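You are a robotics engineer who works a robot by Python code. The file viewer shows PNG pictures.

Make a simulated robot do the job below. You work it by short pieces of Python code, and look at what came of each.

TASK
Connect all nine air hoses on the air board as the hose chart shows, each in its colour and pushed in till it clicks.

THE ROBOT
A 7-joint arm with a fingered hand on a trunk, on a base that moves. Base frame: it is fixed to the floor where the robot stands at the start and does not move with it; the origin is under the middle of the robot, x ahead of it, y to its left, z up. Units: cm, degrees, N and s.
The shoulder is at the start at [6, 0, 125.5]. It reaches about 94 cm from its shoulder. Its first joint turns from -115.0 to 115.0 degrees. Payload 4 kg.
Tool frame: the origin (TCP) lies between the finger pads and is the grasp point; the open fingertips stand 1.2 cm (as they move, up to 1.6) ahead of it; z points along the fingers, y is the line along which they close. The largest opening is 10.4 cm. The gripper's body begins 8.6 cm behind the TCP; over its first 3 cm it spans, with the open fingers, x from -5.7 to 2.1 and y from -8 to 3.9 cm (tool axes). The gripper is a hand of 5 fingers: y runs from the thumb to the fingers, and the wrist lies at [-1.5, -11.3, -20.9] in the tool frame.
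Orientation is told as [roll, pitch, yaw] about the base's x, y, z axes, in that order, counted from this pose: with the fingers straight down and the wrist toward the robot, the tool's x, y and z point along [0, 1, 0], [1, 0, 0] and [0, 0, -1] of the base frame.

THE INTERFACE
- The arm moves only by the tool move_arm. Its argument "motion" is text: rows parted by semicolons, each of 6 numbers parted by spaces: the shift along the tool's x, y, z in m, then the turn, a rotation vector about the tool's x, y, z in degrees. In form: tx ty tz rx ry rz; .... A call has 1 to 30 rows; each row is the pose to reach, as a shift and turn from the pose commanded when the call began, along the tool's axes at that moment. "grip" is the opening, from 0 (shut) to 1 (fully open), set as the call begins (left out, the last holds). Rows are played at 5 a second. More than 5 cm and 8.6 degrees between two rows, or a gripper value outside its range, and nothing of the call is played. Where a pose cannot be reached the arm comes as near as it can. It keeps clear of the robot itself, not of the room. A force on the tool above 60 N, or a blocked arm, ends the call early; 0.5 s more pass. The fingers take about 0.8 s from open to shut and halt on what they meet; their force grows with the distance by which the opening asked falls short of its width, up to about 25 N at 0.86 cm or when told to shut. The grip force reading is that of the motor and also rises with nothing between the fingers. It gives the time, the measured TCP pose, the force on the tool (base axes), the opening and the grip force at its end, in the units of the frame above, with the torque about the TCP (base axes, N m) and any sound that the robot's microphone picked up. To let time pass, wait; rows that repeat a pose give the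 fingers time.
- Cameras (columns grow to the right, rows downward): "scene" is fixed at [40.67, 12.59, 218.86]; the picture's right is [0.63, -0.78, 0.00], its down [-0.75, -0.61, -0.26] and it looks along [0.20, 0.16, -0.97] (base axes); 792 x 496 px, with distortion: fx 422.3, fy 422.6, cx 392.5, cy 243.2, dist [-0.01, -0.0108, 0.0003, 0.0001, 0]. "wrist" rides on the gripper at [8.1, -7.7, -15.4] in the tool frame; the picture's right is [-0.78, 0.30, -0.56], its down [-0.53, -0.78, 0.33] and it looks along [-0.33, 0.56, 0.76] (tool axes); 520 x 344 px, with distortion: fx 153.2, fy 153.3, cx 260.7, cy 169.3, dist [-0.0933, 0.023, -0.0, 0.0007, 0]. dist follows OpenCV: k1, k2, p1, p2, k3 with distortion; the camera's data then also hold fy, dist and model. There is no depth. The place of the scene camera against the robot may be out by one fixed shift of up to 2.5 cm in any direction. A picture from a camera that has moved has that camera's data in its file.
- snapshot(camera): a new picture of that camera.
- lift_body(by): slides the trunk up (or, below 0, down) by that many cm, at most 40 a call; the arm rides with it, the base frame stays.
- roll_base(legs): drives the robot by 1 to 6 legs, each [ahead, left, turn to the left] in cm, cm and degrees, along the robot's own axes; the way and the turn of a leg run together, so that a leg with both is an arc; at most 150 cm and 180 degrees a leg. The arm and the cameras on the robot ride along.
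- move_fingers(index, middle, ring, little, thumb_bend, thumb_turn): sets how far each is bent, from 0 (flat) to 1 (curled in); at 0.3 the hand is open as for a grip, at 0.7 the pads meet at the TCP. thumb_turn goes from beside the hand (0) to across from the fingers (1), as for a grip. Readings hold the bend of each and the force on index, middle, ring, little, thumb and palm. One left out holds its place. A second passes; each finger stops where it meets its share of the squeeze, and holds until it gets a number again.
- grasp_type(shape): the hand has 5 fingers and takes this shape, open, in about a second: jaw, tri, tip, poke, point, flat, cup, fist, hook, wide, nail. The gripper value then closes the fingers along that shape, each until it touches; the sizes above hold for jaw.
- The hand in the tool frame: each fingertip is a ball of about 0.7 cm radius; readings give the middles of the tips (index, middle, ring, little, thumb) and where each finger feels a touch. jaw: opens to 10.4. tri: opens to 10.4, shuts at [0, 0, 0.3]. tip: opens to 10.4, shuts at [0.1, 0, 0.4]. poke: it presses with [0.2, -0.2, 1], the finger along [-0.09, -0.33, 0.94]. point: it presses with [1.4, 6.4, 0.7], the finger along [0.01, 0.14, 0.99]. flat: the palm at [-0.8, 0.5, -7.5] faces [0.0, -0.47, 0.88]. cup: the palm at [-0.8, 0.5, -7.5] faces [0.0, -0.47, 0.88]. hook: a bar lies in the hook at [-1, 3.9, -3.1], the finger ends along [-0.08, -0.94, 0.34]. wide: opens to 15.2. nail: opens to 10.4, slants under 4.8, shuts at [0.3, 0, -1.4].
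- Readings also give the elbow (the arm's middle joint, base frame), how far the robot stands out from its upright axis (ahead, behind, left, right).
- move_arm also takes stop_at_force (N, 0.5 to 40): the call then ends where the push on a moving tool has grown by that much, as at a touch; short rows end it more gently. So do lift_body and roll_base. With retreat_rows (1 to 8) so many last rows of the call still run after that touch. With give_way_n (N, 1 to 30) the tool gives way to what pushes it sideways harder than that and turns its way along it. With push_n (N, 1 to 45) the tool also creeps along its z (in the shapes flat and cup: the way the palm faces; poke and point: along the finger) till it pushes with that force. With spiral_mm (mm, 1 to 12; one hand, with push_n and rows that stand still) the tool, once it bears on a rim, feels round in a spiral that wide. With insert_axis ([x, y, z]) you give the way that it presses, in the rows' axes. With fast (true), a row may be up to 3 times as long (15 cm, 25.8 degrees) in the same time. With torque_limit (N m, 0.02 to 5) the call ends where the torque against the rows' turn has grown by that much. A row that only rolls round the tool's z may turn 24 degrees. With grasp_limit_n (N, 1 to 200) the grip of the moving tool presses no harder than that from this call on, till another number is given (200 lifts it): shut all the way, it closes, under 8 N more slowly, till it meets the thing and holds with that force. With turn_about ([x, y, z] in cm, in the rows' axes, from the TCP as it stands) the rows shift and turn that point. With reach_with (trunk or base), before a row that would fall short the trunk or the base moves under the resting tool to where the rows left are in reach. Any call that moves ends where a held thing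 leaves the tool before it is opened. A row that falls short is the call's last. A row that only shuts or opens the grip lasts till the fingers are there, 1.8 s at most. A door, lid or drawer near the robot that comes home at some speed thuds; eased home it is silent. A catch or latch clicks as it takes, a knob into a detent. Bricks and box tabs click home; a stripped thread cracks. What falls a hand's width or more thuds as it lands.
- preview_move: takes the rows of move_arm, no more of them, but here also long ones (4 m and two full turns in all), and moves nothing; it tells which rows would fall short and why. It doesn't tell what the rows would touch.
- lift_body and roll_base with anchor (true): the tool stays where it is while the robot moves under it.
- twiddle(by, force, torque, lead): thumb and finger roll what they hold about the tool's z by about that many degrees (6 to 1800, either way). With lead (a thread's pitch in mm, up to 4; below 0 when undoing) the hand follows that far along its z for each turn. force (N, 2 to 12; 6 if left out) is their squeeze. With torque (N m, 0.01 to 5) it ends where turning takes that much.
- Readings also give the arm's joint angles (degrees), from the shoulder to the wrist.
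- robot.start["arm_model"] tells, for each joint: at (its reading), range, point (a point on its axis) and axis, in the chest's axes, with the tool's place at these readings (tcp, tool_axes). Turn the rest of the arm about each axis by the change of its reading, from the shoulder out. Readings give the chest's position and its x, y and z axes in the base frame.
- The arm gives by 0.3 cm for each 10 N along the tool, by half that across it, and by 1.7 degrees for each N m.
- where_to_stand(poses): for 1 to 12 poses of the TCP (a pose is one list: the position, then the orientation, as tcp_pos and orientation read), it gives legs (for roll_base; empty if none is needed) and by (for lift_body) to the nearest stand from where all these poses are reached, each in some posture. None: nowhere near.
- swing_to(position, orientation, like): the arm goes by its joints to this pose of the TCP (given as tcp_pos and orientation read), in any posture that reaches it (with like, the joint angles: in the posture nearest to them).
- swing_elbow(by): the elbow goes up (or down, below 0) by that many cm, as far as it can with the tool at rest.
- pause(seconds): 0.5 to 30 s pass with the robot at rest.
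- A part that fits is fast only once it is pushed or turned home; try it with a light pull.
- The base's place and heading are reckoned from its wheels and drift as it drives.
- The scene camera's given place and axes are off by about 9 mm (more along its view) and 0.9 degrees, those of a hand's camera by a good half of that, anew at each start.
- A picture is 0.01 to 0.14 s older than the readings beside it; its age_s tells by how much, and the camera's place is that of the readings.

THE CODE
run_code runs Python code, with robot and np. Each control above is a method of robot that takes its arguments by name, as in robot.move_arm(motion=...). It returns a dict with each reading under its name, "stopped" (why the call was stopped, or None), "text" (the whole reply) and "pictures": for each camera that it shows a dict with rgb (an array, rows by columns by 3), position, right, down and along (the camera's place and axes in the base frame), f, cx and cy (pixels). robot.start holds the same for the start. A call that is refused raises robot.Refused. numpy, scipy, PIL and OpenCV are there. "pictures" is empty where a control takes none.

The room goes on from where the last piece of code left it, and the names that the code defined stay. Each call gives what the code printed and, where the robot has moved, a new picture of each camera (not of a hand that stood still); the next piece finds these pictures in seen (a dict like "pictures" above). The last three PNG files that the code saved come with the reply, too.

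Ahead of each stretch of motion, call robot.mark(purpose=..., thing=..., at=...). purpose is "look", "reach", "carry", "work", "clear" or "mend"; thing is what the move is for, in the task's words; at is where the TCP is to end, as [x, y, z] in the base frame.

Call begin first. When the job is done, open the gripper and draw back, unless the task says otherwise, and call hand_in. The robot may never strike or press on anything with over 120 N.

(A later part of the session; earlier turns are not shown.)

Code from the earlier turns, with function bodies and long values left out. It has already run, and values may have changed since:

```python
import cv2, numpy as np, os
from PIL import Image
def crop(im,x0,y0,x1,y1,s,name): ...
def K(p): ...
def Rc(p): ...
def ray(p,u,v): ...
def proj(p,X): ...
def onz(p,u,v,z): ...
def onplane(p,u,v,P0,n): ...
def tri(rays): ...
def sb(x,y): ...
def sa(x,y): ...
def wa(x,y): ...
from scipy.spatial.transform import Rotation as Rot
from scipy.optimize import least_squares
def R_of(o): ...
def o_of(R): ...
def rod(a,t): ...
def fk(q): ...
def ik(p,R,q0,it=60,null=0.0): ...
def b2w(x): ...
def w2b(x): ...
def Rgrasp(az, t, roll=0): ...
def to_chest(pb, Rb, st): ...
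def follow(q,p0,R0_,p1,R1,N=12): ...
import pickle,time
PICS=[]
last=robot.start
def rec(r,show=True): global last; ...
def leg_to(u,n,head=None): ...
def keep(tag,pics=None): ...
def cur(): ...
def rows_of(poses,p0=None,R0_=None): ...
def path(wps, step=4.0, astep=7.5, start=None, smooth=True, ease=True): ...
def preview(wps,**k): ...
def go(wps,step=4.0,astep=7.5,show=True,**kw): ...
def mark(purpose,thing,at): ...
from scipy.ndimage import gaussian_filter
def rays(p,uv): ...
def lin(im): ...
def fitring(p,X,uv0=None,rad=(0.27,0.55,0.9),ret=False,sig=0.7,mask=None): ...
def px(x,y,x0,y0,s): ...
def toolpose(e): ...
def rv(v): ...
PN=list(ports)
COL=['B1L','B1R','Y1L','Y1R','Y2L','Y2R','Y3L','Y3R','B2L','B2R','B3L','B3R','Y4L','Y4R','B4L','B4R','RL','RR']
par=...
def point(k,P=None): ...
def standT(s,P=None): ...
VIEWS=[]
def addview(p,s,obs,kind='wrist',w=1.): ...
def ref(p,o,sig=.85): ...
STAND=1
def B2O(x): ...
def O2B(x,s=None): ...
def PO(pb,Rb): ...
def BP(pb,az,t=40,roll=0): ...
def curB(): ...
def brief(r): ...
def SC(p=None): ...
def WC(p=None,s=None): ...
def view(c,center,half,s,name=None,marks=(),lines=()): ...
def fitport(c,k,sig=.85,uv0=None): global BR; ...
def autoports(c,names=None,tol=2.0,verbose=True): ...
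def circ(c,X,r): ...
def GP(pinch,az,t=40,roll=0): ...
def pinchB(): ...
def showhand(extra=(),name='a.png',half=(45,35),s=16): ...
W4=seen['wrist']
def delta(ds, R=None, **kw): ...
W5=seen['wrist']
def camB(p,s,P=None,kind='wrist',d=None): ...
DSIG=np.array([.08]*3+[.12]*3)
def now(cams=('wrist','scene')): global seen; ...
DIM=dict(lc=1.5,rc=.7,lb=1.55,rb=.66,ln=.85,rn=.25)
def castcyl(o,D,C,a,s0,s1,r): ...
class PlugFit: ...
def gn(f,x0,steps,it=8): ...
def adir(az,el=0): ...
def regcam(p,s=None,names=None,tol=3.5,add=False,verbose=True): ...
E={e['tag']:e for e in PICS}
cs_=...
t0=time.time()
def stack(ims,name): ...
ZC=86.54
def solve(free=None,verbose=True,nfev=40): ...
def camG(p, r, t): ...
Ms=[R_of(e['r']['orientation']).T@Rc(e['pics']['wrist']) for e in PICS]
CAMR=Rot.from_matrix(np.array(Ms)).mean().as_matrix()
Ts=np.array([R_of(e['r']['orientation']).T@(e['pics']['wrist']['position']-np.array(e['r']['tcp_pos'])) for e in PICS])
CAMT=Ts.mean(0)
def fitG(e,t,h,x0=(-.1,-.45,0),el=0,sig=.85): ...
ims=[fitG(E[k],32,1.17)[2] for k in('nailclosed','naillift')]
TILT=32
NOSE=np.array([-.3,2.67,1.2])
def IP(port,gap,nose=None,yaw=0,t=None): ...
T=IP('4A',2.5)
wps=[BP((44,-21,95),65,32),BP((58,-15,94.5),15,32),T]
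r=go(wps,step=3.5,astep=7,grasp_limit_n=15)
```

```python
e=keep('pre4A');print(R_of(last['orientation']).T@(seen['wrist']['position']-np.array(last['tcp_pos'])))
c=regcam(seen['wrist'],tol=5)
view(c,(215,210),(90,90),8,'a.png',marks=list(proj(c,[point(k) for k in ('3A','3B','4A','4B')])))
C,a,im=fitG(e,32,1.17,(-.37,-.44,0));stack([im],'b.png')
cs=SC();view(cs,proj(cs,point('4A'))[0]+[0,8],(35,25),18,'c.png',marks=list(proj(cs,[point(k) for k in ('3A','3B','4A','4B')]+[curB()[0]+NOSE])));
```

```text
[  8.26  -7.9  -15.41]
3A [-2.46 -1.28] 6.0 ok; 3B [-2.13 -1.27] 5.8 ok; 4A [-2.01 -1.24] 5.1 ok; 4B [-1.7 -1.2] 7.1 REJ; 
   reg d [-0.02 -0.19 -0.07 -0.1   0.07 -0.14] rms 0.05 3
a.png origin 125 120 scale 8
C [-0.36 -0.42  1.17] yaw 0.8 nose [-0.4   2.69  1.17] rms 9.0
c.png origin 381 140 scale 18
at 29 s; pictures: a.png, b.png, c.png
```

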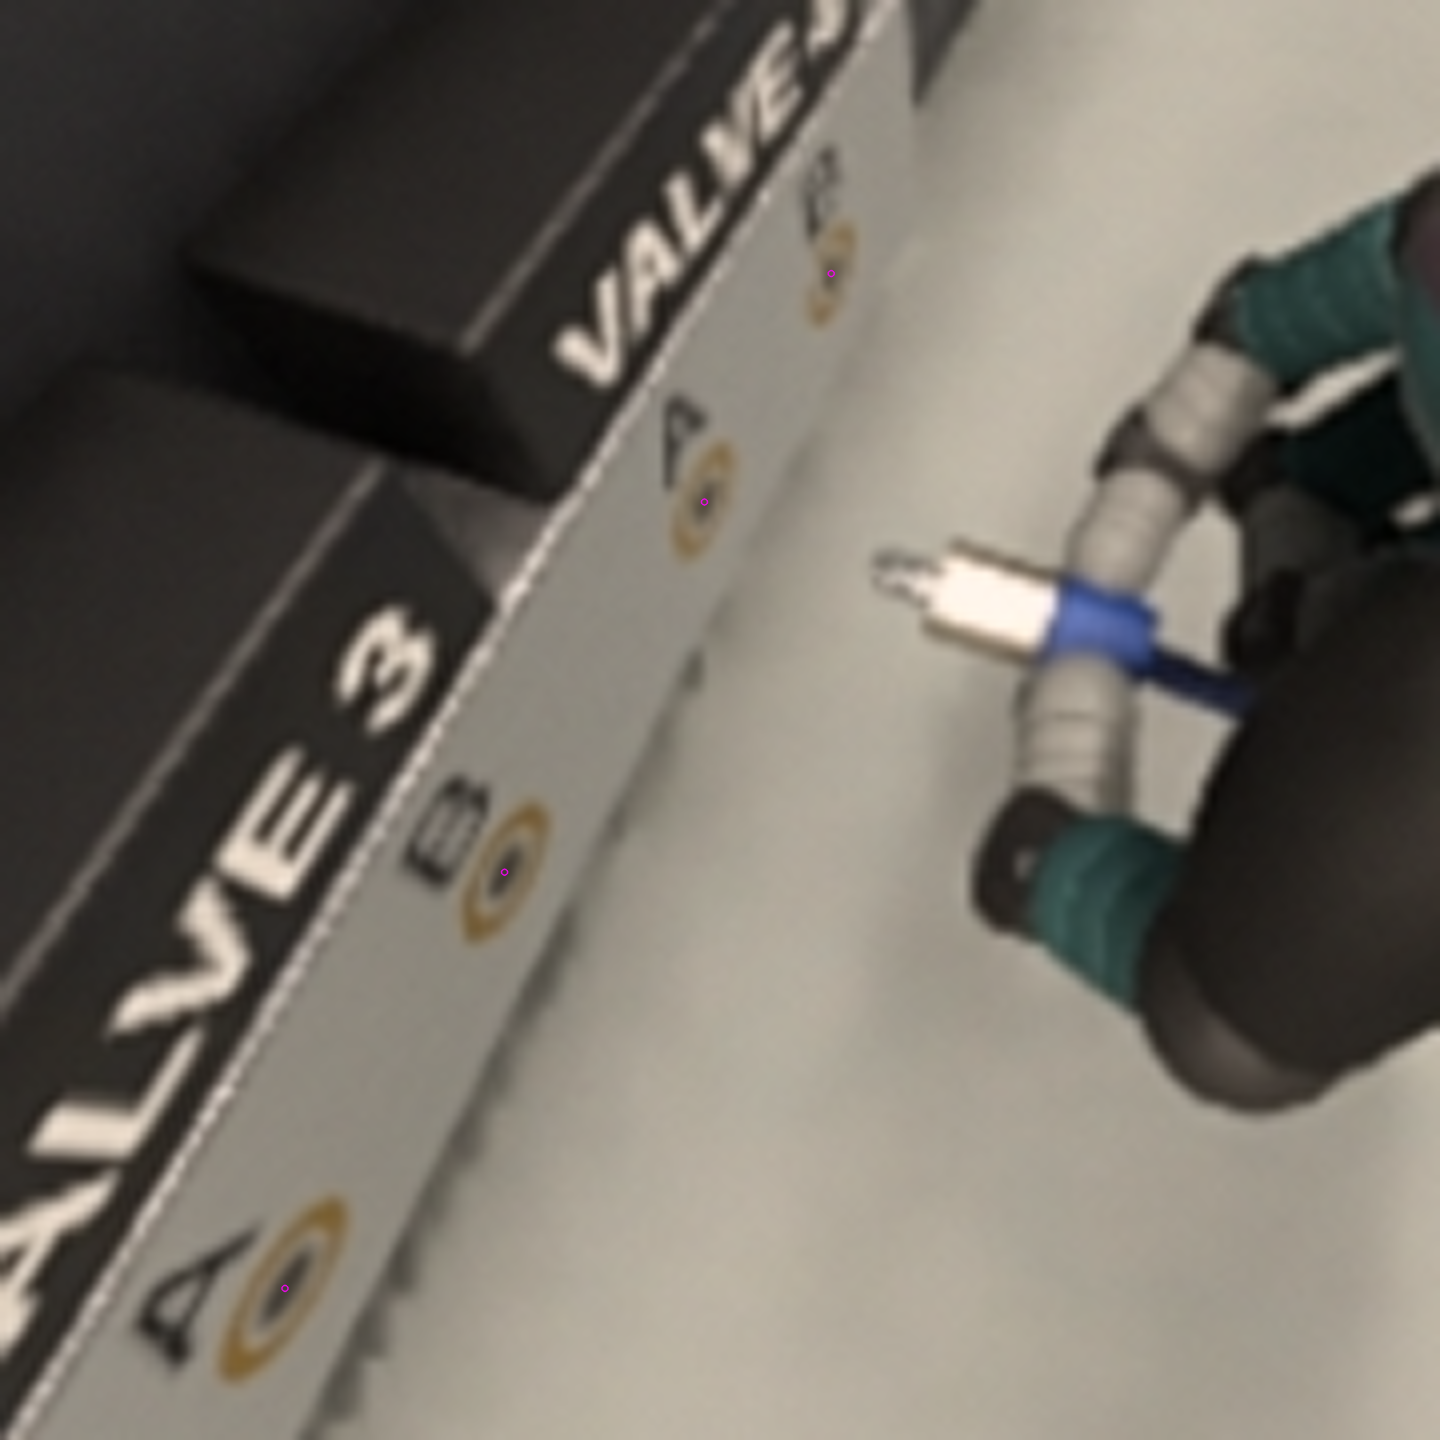

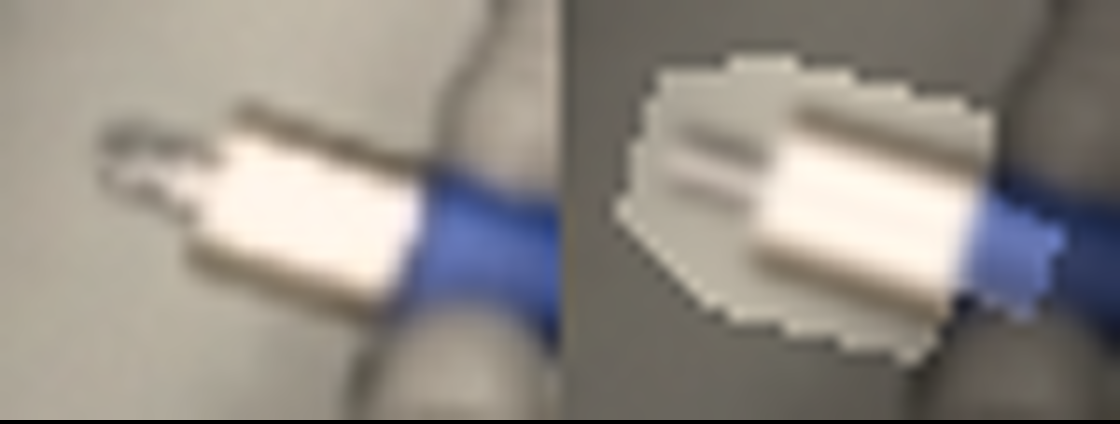

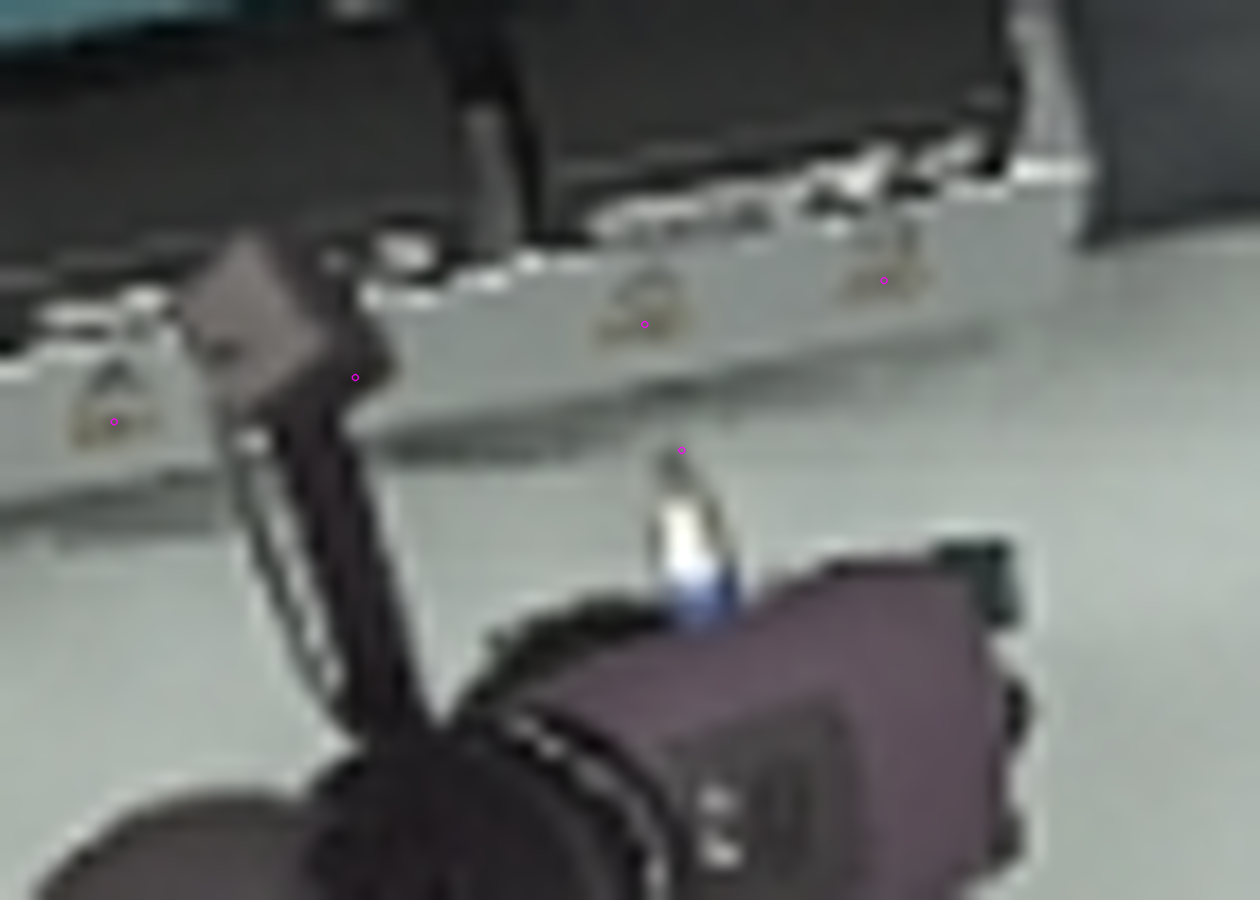

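```python
def autoports(c,names=None,tol=2.0,verbose=True):
    out={}
    for k in names or PN:
        if k in USED: continue
        d=(point(k)-c['position'])@Rc(c)
        if d[2]<3 or np.hypot(d[0],d[1])/d[2]>2.3: continue
        uv=proj(c,point(k))[0]
        try: f=fitport(c,k)
        except Exception as e: f=None
        if f is None: continue
        ok=np.linalg.norm(f[0]-uv)<tol and f[1]<9 and f[2][2,0]-f[2][2,2]>14 and f[2][1].mean()<-40
        if verbose: print(k,(f[0]-uv).round(2),round(f[1],1),'ok' if ok else 'REJ',end='; ')
        if ok: out[k]=f[0]
    if verbose: print()
    return out
USED=set()
regcam(e['pics']['wrist'],tol=5,add=True);solve()
def plugB(e,c,t,C,a):
    g=camG(e['pics']['wrist'],e['r'],t);M=Rc(c)@Rc(g).T
    return c['position']+M@(C-g['position']),M@a
c=camB(e['pics']['wrist'],1,d=par['d%d'%(len(VIEWS)-1)])
C,a,im=fitG(e,32,1.17,(-.37,-.44,0))
Cb,ab=plugB(e,c,32,C,a);print('collar',Cb,'axis',ab,'nose',Cb+3.11*ab,'port',point('4A'))
def fitS(p,Cb,ab,name=None):
    cs=SC(p);F=PlugFit(cs,Cb,ab,sig=.6,smin=.1,pad=.7,ss=6,knots=(2,4,2))
    x,r,sd=gn(lambda x:F.res(Cb+[x[0],x[1],0],ab),[0,0],[.05,.05],it=6);print('scene shift',x,sd,'rms',np.sqrt((r**2).mean()).round(1))
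    return x,F.show(Cb+[x[0],x[1],0],ab,24)
x,im2=fitS(e['pics']['scene'],Cb,ab);stack([im2],'a.png')
cs=SC(e['pics']['scene']);print({k:(fitport(cs,k,.7)[0]-proj(cs,point(k))[0]).round(2) for k in ('2B','3A','4A','4B')})
```

```text
3A [-2.46 -1.28] 6.0 ok; 3B [-2.13 -1.27] 5.8 ok; 4A [-2.01 -1.24] 5.1 ok; 4B [-1.7 -1.2] 7.1 ok; 
   reg d [-0.02 -0.19 -0.08 -0.1   0.09 -0.13] rms 0.04 4
wp [ 0.2  -0.02  1.26] +- [0.06 0.1  0.09]
wr [-0.25  0.72 -0.08] +- [0.11 0.1  0.15]
sp [0.03 0.95 0.05] +- [0.19 0.34 0.3 ]
sr [-0.66  0.19  0.06] +- [0.14 0.08 0.03]
st0 [-0.05  0.84 -0.24] +- [0.31 0.29 0.26]
st1 [ 0.18  0.67 -0.84] +- [0.08 0.1  0.17]
uP [25.87] +- [0.02]
v [32.69  4.41  9.72] +- [0.03 0.01 0.02]
c [ 9.57  9.79 19.  ] +- [0.05 0.02 0.04]
low [-4.6  93.64] +- [0.02 0.1 ]
high [ -4.62 109.17] +- [0.05 0.1 ]
out [ 7.41 -4.68 93.69] +- [0.05 0.04 0.1 ]
zc [86.53] +- [0.06]
fs [-0.01] +- [0.13]
0 rms 0.2 worst B2L 0.95 None
1 rms 0.19 worst RR 0.38 [-0.    0.   -0.    0.03  0.01 -0.  ]
2 rms 0.2 worst Y2R 0.72 [ 0.05 -0.08 -0.   -0.02  0.02  0.07]
3 rms 0.14 worst Y2R 0.61 [ 0.    0.   -0.06 -0.07 -0.01 -0.06]
4 rms 0.19 worst B1L 0.64 [-0.11  0.08 -0.04  0.01 -0.06  0.02]
5 rms 0.14 worst Y1L 0.38 [ 0.08 -0.01 -0.01 -0.08 -0.02  0.02]
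6 rms 0.03 worst 2A 0.05 [ 0.   -0.07  0.07  0.04 -0.03  0.05]
7 rms 0.03 worst 1A 0.06 [ 0.03  0.03  0.1   0.1  -0.    0.04]
8 rms 0.02 worst 2A 0.03 [-0.    0.    0.06  0.05  0.01 -0.01]
9 rms 0.04 worst 3B 0.08 [-0.07  0.06 -0.02  0.01  0.05 -0.05]
10 rms 0.04 worst 4A 0.1 [-0.   -0.01 -0.07 -0.02  0.08 -0.1 ]
C [-0.32 -0.51  1.17] yaw 0.2 nose [-0.33  2.6   1.17] rms 9.1
collar [ 61.76 -10.4   93.45] axis [ 0.  1. -0.] nose [61.76 -7.29 93.45] port [61.86 -4.6  93.64]
scene shift [-0.   -0.24] [0.02 0.02] rms 14.9
{'2B': array([ 0.06, -0.07]), '3A': array([-0.23,  0.11]), '4A': array([ 0.04, -0.26]), '4B': array([ 0.02, -0.29])}
at 29 s; pictures: a.png
```

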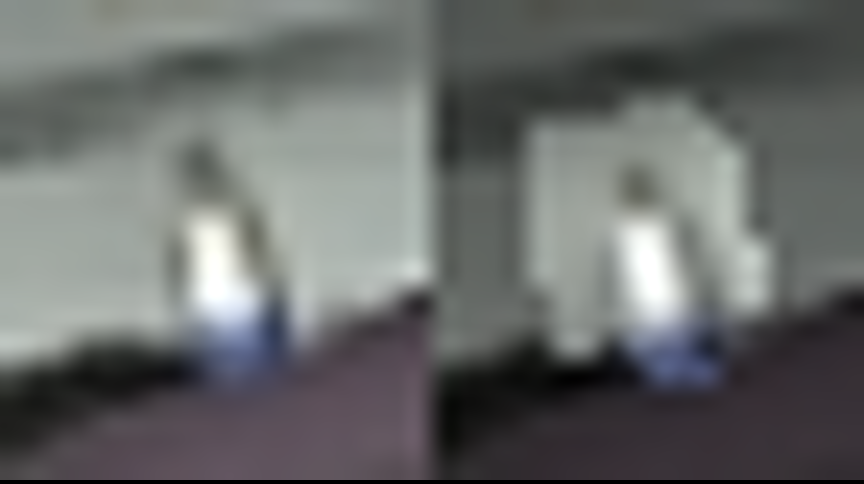

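```python
def measure(port,tag,h=1.17,x0=None,t=None,el=0,add=False,pic=True):
    global CG,aG
    t=t or TILT
    now();e=keep(tag);c=regcam(seen['wrist'],tol=5,add=add)
    C,a,im=fitG(e,t,h,x0 if x0 is not None else (CG[0],CG[1],np.degrees(np.arctan2(-aG[0],aG[1]))),el)
    Cb,ab=plugB(e,c,t,C,a);N=Cb+3.11*ab;d=point(port)-N
    print('nose',N,'axis',ab,'port-nose',d)
    if pic:
        P=point(port)
        v1=view(c,(245,192),(40,26),15,None,marks=list(proj(c,[P,N])),lines=[proj(c,[P,P-[0,5,0]])])
        cs=SC();v2=view(cs,proj(cs,P)[0]+[0,6],(25,14),24,None,marks=list(proj(cs,[P,N])),lines=[proj(cs,[P-[0,3.5,0],P-[0,5,0]])])
        stack([v1,v2],'a.png');stack([im],'b.png')
    return d,C,a
CG,aG=C,a
mark('carry','blue hose plug to valve 4 port A',IP('4A',.3)[0])
r=delta([(.05,.5,.1),(.1,1.2,.19),(.1,1.9,.19),(.1,2.3,.19)],grasp_limit_n=25)
d,C,a=measure('4A','near4A',add=True)
```

```text
t=30.8 | stopped=None | width=0.58 | grasp_force=11.4 | finger forces=[10.8, 0.0, 0.0, 0.0, 10.8, 0.0] | joint angles=[5.6, 81.9, -28.1, 51.5, 151.3, -18.1, -55.9] {'touch': [[0.43, 0.48, -1.27], None, None, None, [0.4, -0.77, -1.27]]}
   tcpB [62.39 -7.57 92.48] F(u,n,z) [-0.52  0.48  0.9 ] T [-0.01 -0.03  0.01]
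3A [-0.06  2.5 ] 5.5 ok; 3B [-0.14  1.58] 7.4 ok; 4A [0.19 0.94] 7.0 ok; 4B [-0.21  0.32] 8.3 ok; 
   reg d [ 0.13  0.08 -0.08  0.03  0.05 -0.22] rms 0.12 4
C [-0.34 -0.53  1.17] yaw -0.3 nose [-0.32  2.58  1.17] rms 10.0
nose [61.89 -5.07 93.63] axis [ 0.01  1.   -0.  ] port-nose [-0.03  0.47  0.01]
at 31 s; pictures: scene, wrist, a.png, b.png
```

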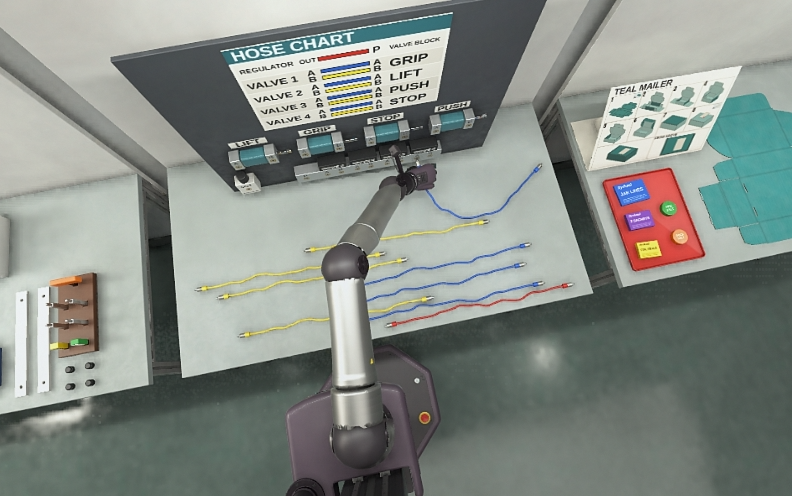

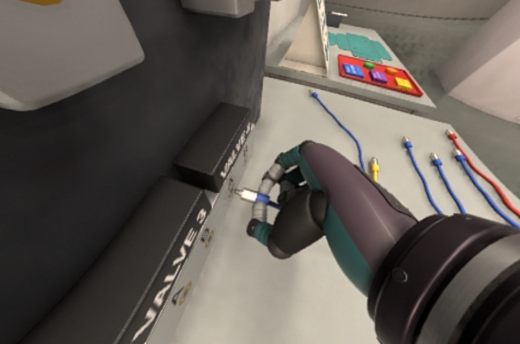

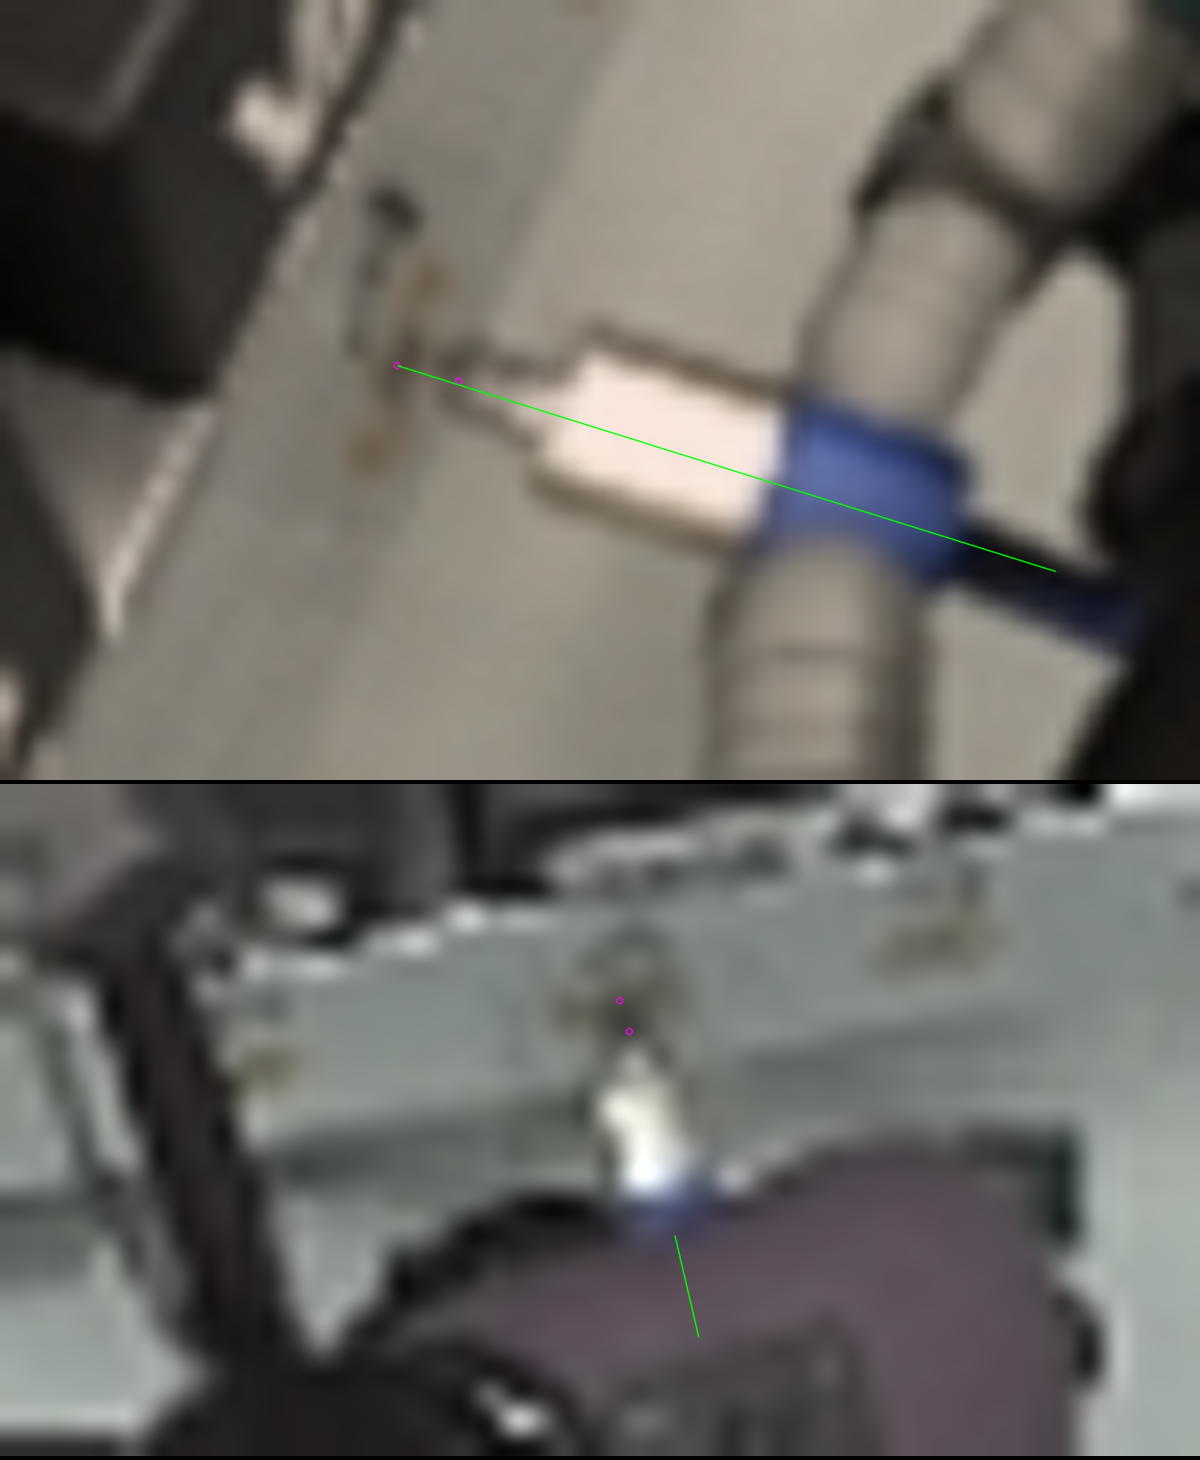

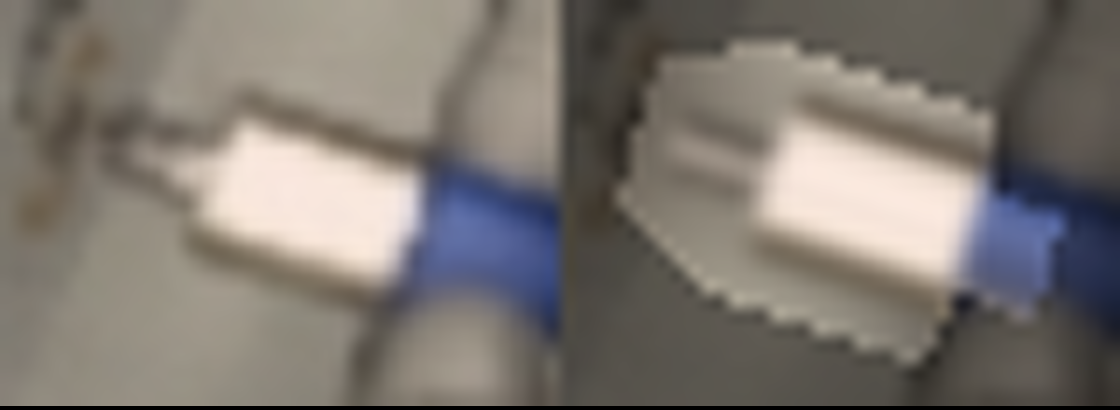

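```python
mark('work','blue hose plug into valve 4 port A',IP('4A',-.9)[0])
r=delta([(-.02,y,0) for y in np.arange(.15,1.75,.11)],stop_at_force=5);print(r['text'])
d,C,a=measure('4A','push4A')
```

```text
t=33.0 | stopped=stopped in row 9: the force on the tool changed by as much as was asked; the commanded pose now lies on the row's line, as far along as the tool got | width=0.58 | grasp_force=25.5 | finger forces=[21.8, 0.0, 0.1, 0.1, 21.0, 0.1] | joint angles=[9.1, 81.2, -20.0, 49.4, 137.7, -21.2, -49.4] {'touch': [[0.4, 0.5, -1.15], None, None, None, [0.47, -0.84, -1.11]], 'stopped in row 9': "the force on the tool changed by as much as was asked; the commanded pose now lies on the row's line, as far along as the tool got"}
   tcpB [62.32 -6.99 92.4 ] F(u,n,z) [ 0.31 -0.39 -1.7 ] T [0.04 0.02 0.  ]
t: 33.0
tcp_pos: [92.13, 43.11, 92.4]
orientation: [32.0, -0.3, -38.8]
contact_force: [0.0, -0.5, -1.7]
ft_torque: [0.04, -0.01, 0.0]
width: 0.58
grasp_force: 25.5
shape: nail
bend: [0.75, 1.0, 1.0, 1.0, 0.5, 1.0]
finger forces: [21.8, 0.0, 0.1, 0.1, 21.0, 0.1]
fingertips: [[0.26, 0.89, -1.31], [-0.78, -0.21, -5.83], [-2.51, -0.54, -6.63], [-3.74, -0.63, -7.0], [0.2, -1.32, -1.47]]
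touch: [[0.4, 0.5, -1.15], -, -, -, [0.47, -0.84, -1.11]]
joint angles: [9.1, 81.2, -20.0, 49.4, 137.7, -21.2, -49.4]
elbow: [49.27, 29.61, 130.72]
joints allow a turn about the tool's z of: [40.0, -40.0]
trunk travel left (down, up): [-83.5, 15.5]
robot x, y, heading: [20.2, 1.84, 51.1]
stands out: [77.9, 27.6, 27.6, 35.4]
chest position: [20.39, 2.17, 125.41]
chest axes: [[0.6276, 0.7785, -0.0022], [-0.7785, 0.6276, 0.0001], [0.0014, 0.0017, 1.0]]
stopped in row 9: the force on the tool changed by as much as was asked; the commanded pose now lies on the row's line, as far along as the tool got
3A [-0.97  0.26] 5.1 ok; 3B [-0.98 -0.39] 7.8 ok; 4A [-0.93 -0.23] 11.5 REJ; 4B [-1.05 -1.83] 8.4 REJ; 
   reg d [ 0.01 -0.04 -0.12 -0.04  0.02 -0.17] rms 0.09 2
C [-0.3  -0.62  1.17] yaw 1.0 nose [-0.35  2.48  1.17] rms 11.1
nose [61.87 -4.46 93.52] axis [-0.02  1.   -0.  ] port-nose [-0.01 -0.14  0.11]
at 33 s; pictures: scene, wrist, a.png, b.png
```

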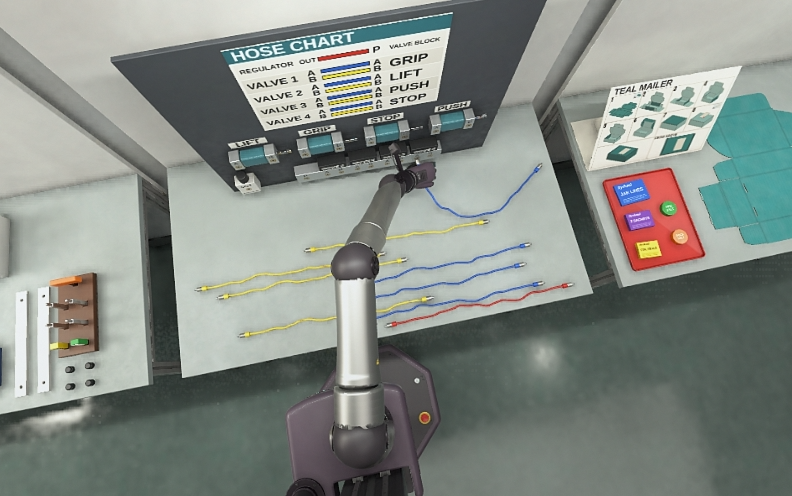

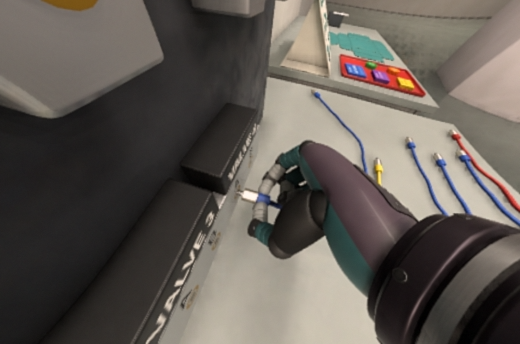

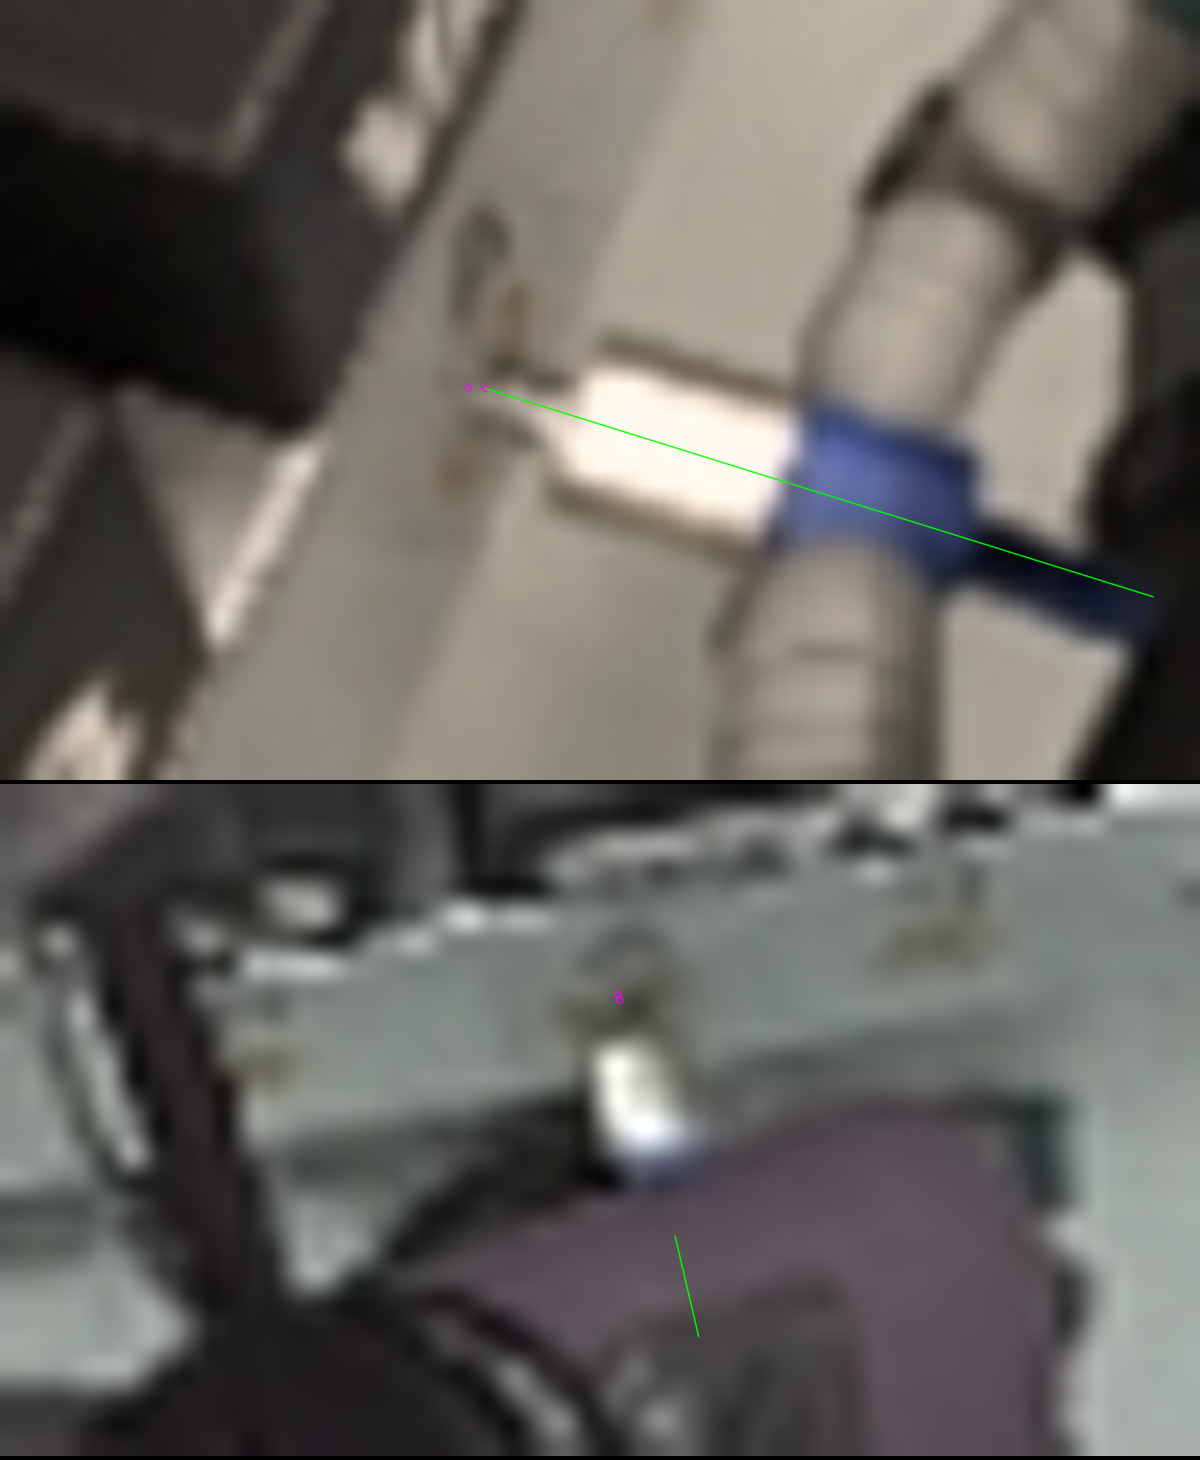

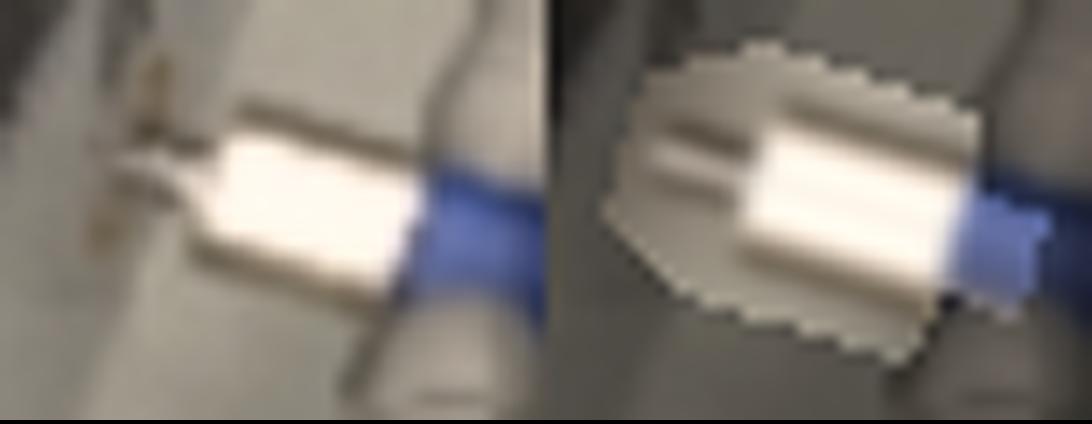

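```python
def brief(r):
    ks=['t','stopped','width','grasp_force','finger forces','joint angles']
    A=standT(STAND)[0]
    extra=[k for k in r if k not in robot.start and k not in ('pictures','text','mean force') and not k.startswith('joints allow') and not k.startswith('stopped in')]
    print(' | '.join(f"{k}={str(r.get(k))[:70]}" for k in ks if k in r),{k:r[k] for k in extra})
    print('   tcpB',O2B(r['tcp_pos']),'F(u,n,z)',A@np.array(r['contact_force']),'mean',A@np.array(r['mean force']) if 'mean force' in r else '','T',A@np.array(r['ft_torque']))
r=delta([(0,0,0)]*6,push_n=8,axis=(0,1,0))
d,C,a=measure('4A','push4Ab')
```

```text
t=34.4 | stopped=None | width=0.54 | grasp_force=25.0 | finger forces=[23.1, 0.1, 0.0, 0.0, 23.7, 0.0] | joint angles=[9.5, 81.6, -19.4, 48.2, 137.7, -22.1, -50.0] {'touch': [[0.32, 0.52, -1.09], None, None, None, [0.27, -0.83, -1.18]]}
   tcpB [62.24 -6.73 92.56] F(u,n,z) [-0.95 -8.22  0.4 ] mean [ 0.11 -5.15 -0.67] T [ 0.09 -0.    0.05]
3A [1.98 0.66] 4.8 ok; 3B [-1.12 -4.53] 16.7 REJ; 4A [-4.99  5.37] 8.4 REJ; 4B [ 0.72 -0.44] 5.7 ok; 
   reg d [-0.02  0.15 -0.08  0.06  0.09 -0.35] rms 0.05 2
C [-0.35 -0.76  1.17] yaw 1.0 nose [-0.41  2.35  1.17] rms 12.3
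nose [61.84 -4.48 93.66] axis [-0.01  1.   -0.  ] port-nose [ 0.02 -0.12 -0.03]
at 34 s; pictures: scene, wrist, a.png, b.png
```

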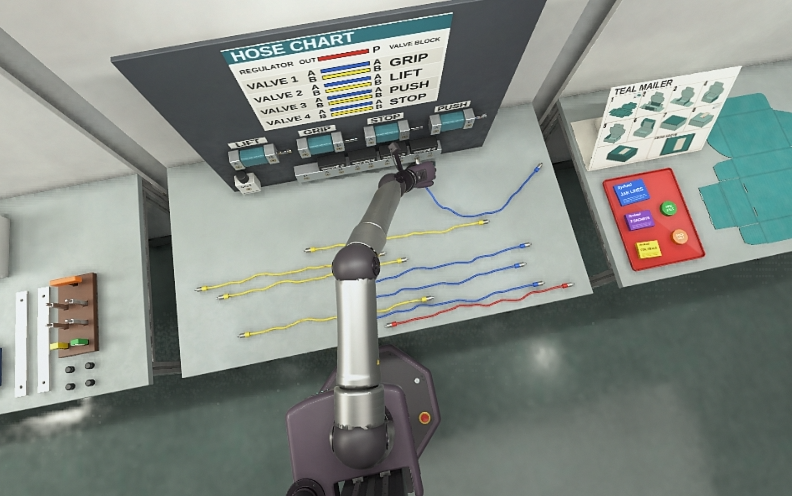

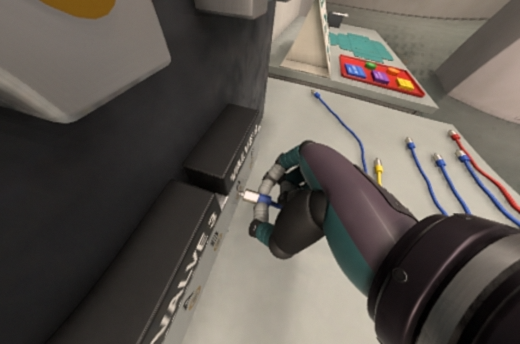

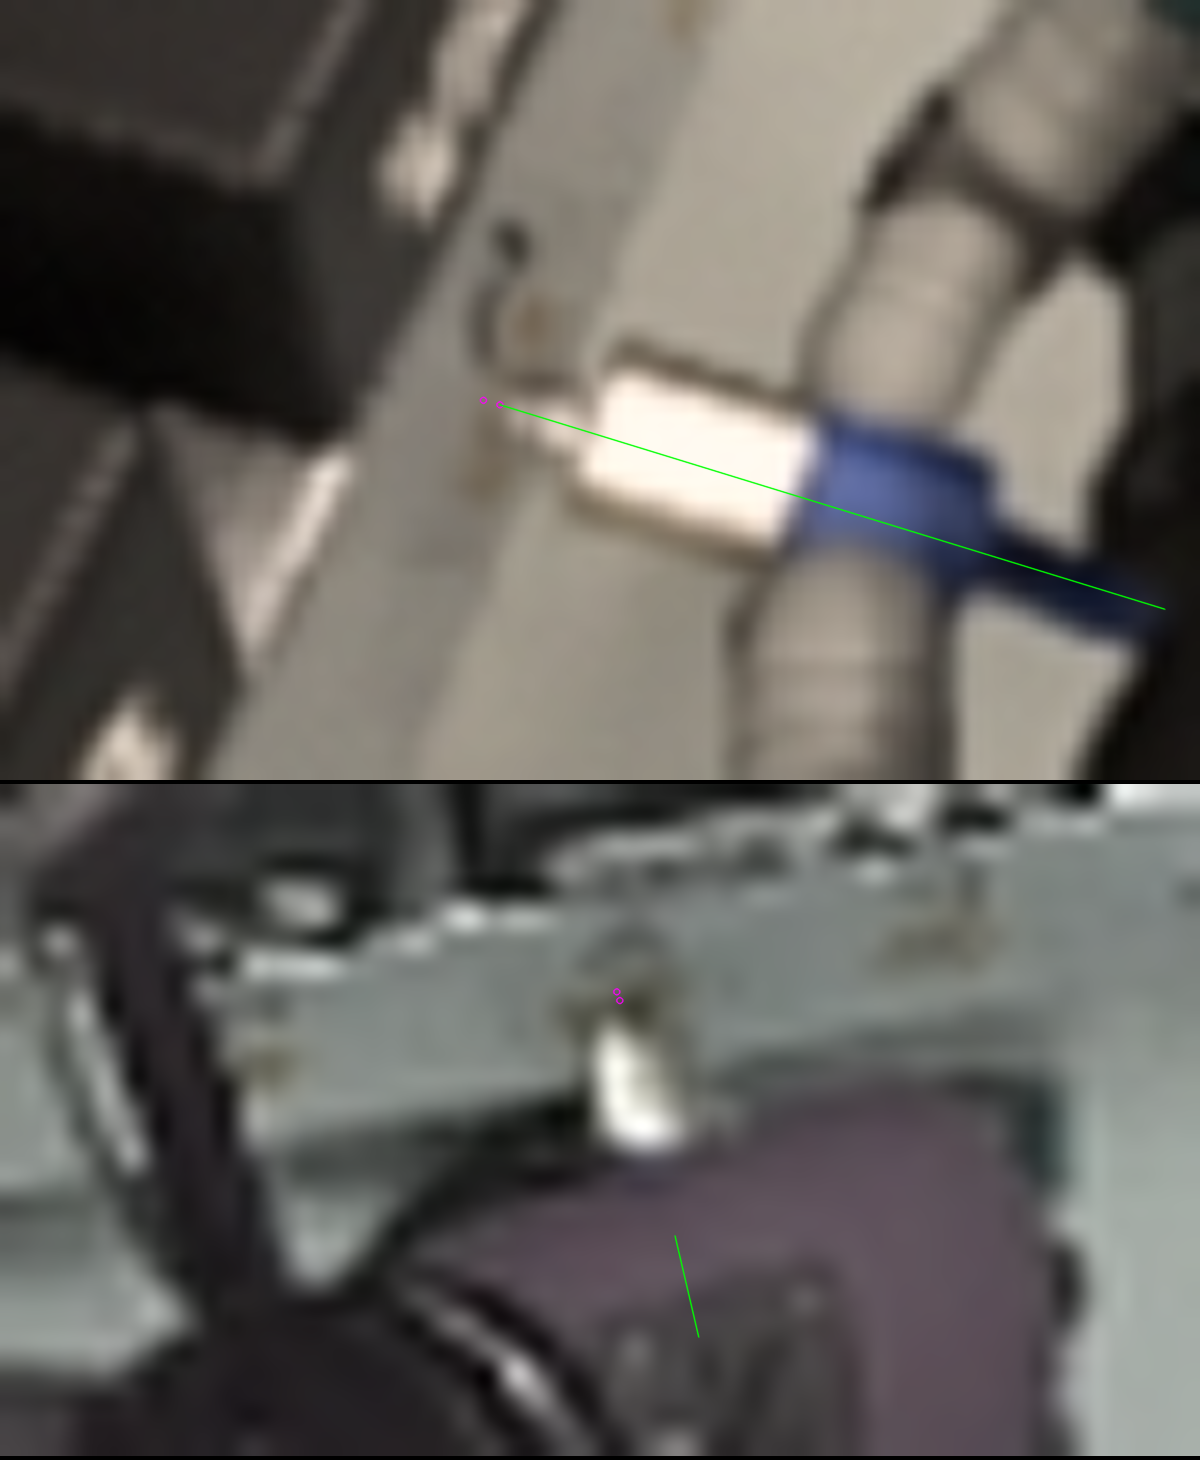

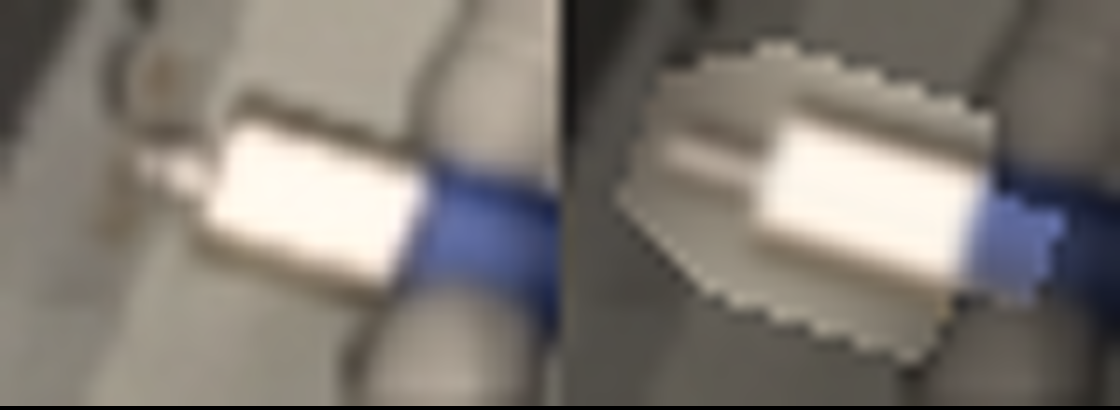

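```python
r=delta([(0,0,0)]*4,push_n=16,axis=(0,1,0),spiral_mm=3);print(r['text'])
d,C,a=measure('4A','spiral4A')
```

```text
t=50.8 | stopped=None | width=0.53 | grasp_force=24.5 | finger forces=[23.0, 0.0, 0.1, 0.0, 25.4, 0.0] | joint angles=[10.7, 81.2, -16.8, 48.1, 133.2, -22.3, -49.1] {'touch': [[0.4, 0.5, -1.14], None, None, None, [0.38, -0.87, -1.27]], 'the tool went since the first touch': [0.16, 0.04, 0.2]}
   tcpB [62.33 -6.6  92.8 ] F(u,n,z) [-1.98 -7.26 -0.3 ] mean [-0.76 -5.89 -0.66] T [ 0.08 -0.08  0.08]
t: 50.8
tcp_pos: [92.38, 43.41, 92.8]
orientation: [31.5, -0.9, -37.8]
contact_force: [-6.1, -4.4, -0.3]
mean force: [-4.29, -4.11, -0.66]
ft_torque: [0.01, -0.11, 0.08]
width: 0.53
grasp_force: 24.5
shape: nail
bend: [0.75, 1.0, 1.0, 1.0, 0.5, 1.0]
finger forces: [23.0, 0.0, 0.1, 0.0, 25.4, 0.0]
fingertips: [[0.45, 0.77, -1.32], [-0.86, -0.23, -5.86], [-2.51, -0.45, -6.55], [-3.69, -0.68, -7.06], [0.21, -1.28, -1.54]]
touch: [[0.4, 0.5, -1.14], -, -, -, [0.38, -0.87, -1.27]]
joint angles: [10.7, 81.2, -16.8, 48.1, 133.2, -22.3, -49.1]
elbow: [50.23, 28.8, 130.84]
joints allow a turn about the tool's z of: [40.0, -20.0]
the tool went since the first touch: [0.16, 0.04, 0.2]
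trunk travel left (down, up): [-83.5, 15.5]
robot x, y, heading: [20.19, 1.83, 51.1]
stands out: [78.3, 27.6, 27.6, 35.4]
chest position: [20.4, 2.08, 125.36]
chest axes: [[0.6278, 0.7784, -0.0015], [-0.7784, 0.6278, -0.0003], [0.0008, 0.0014, 1.0]]
3A [-1.81  2.54] 18.4 REJ; 3B [-0.51 -4.88] 15.0 REJ; 4A [ 1.56 -0.59] 14.9 REJ; 4B [0.6  0.27] 5.9 REJ; 
C [-0.17 -0.71  1.17] yaw 3.7 nose [-0.38  2.39  1.17] rms 11.5
nose [61.94 -4.38 93.75] axis [-0.08  1.   -0.01] port-nose [-0.09 -0.22 -0.12]
at 51 s; pictures: scene, wrist, a.png, b.png
```

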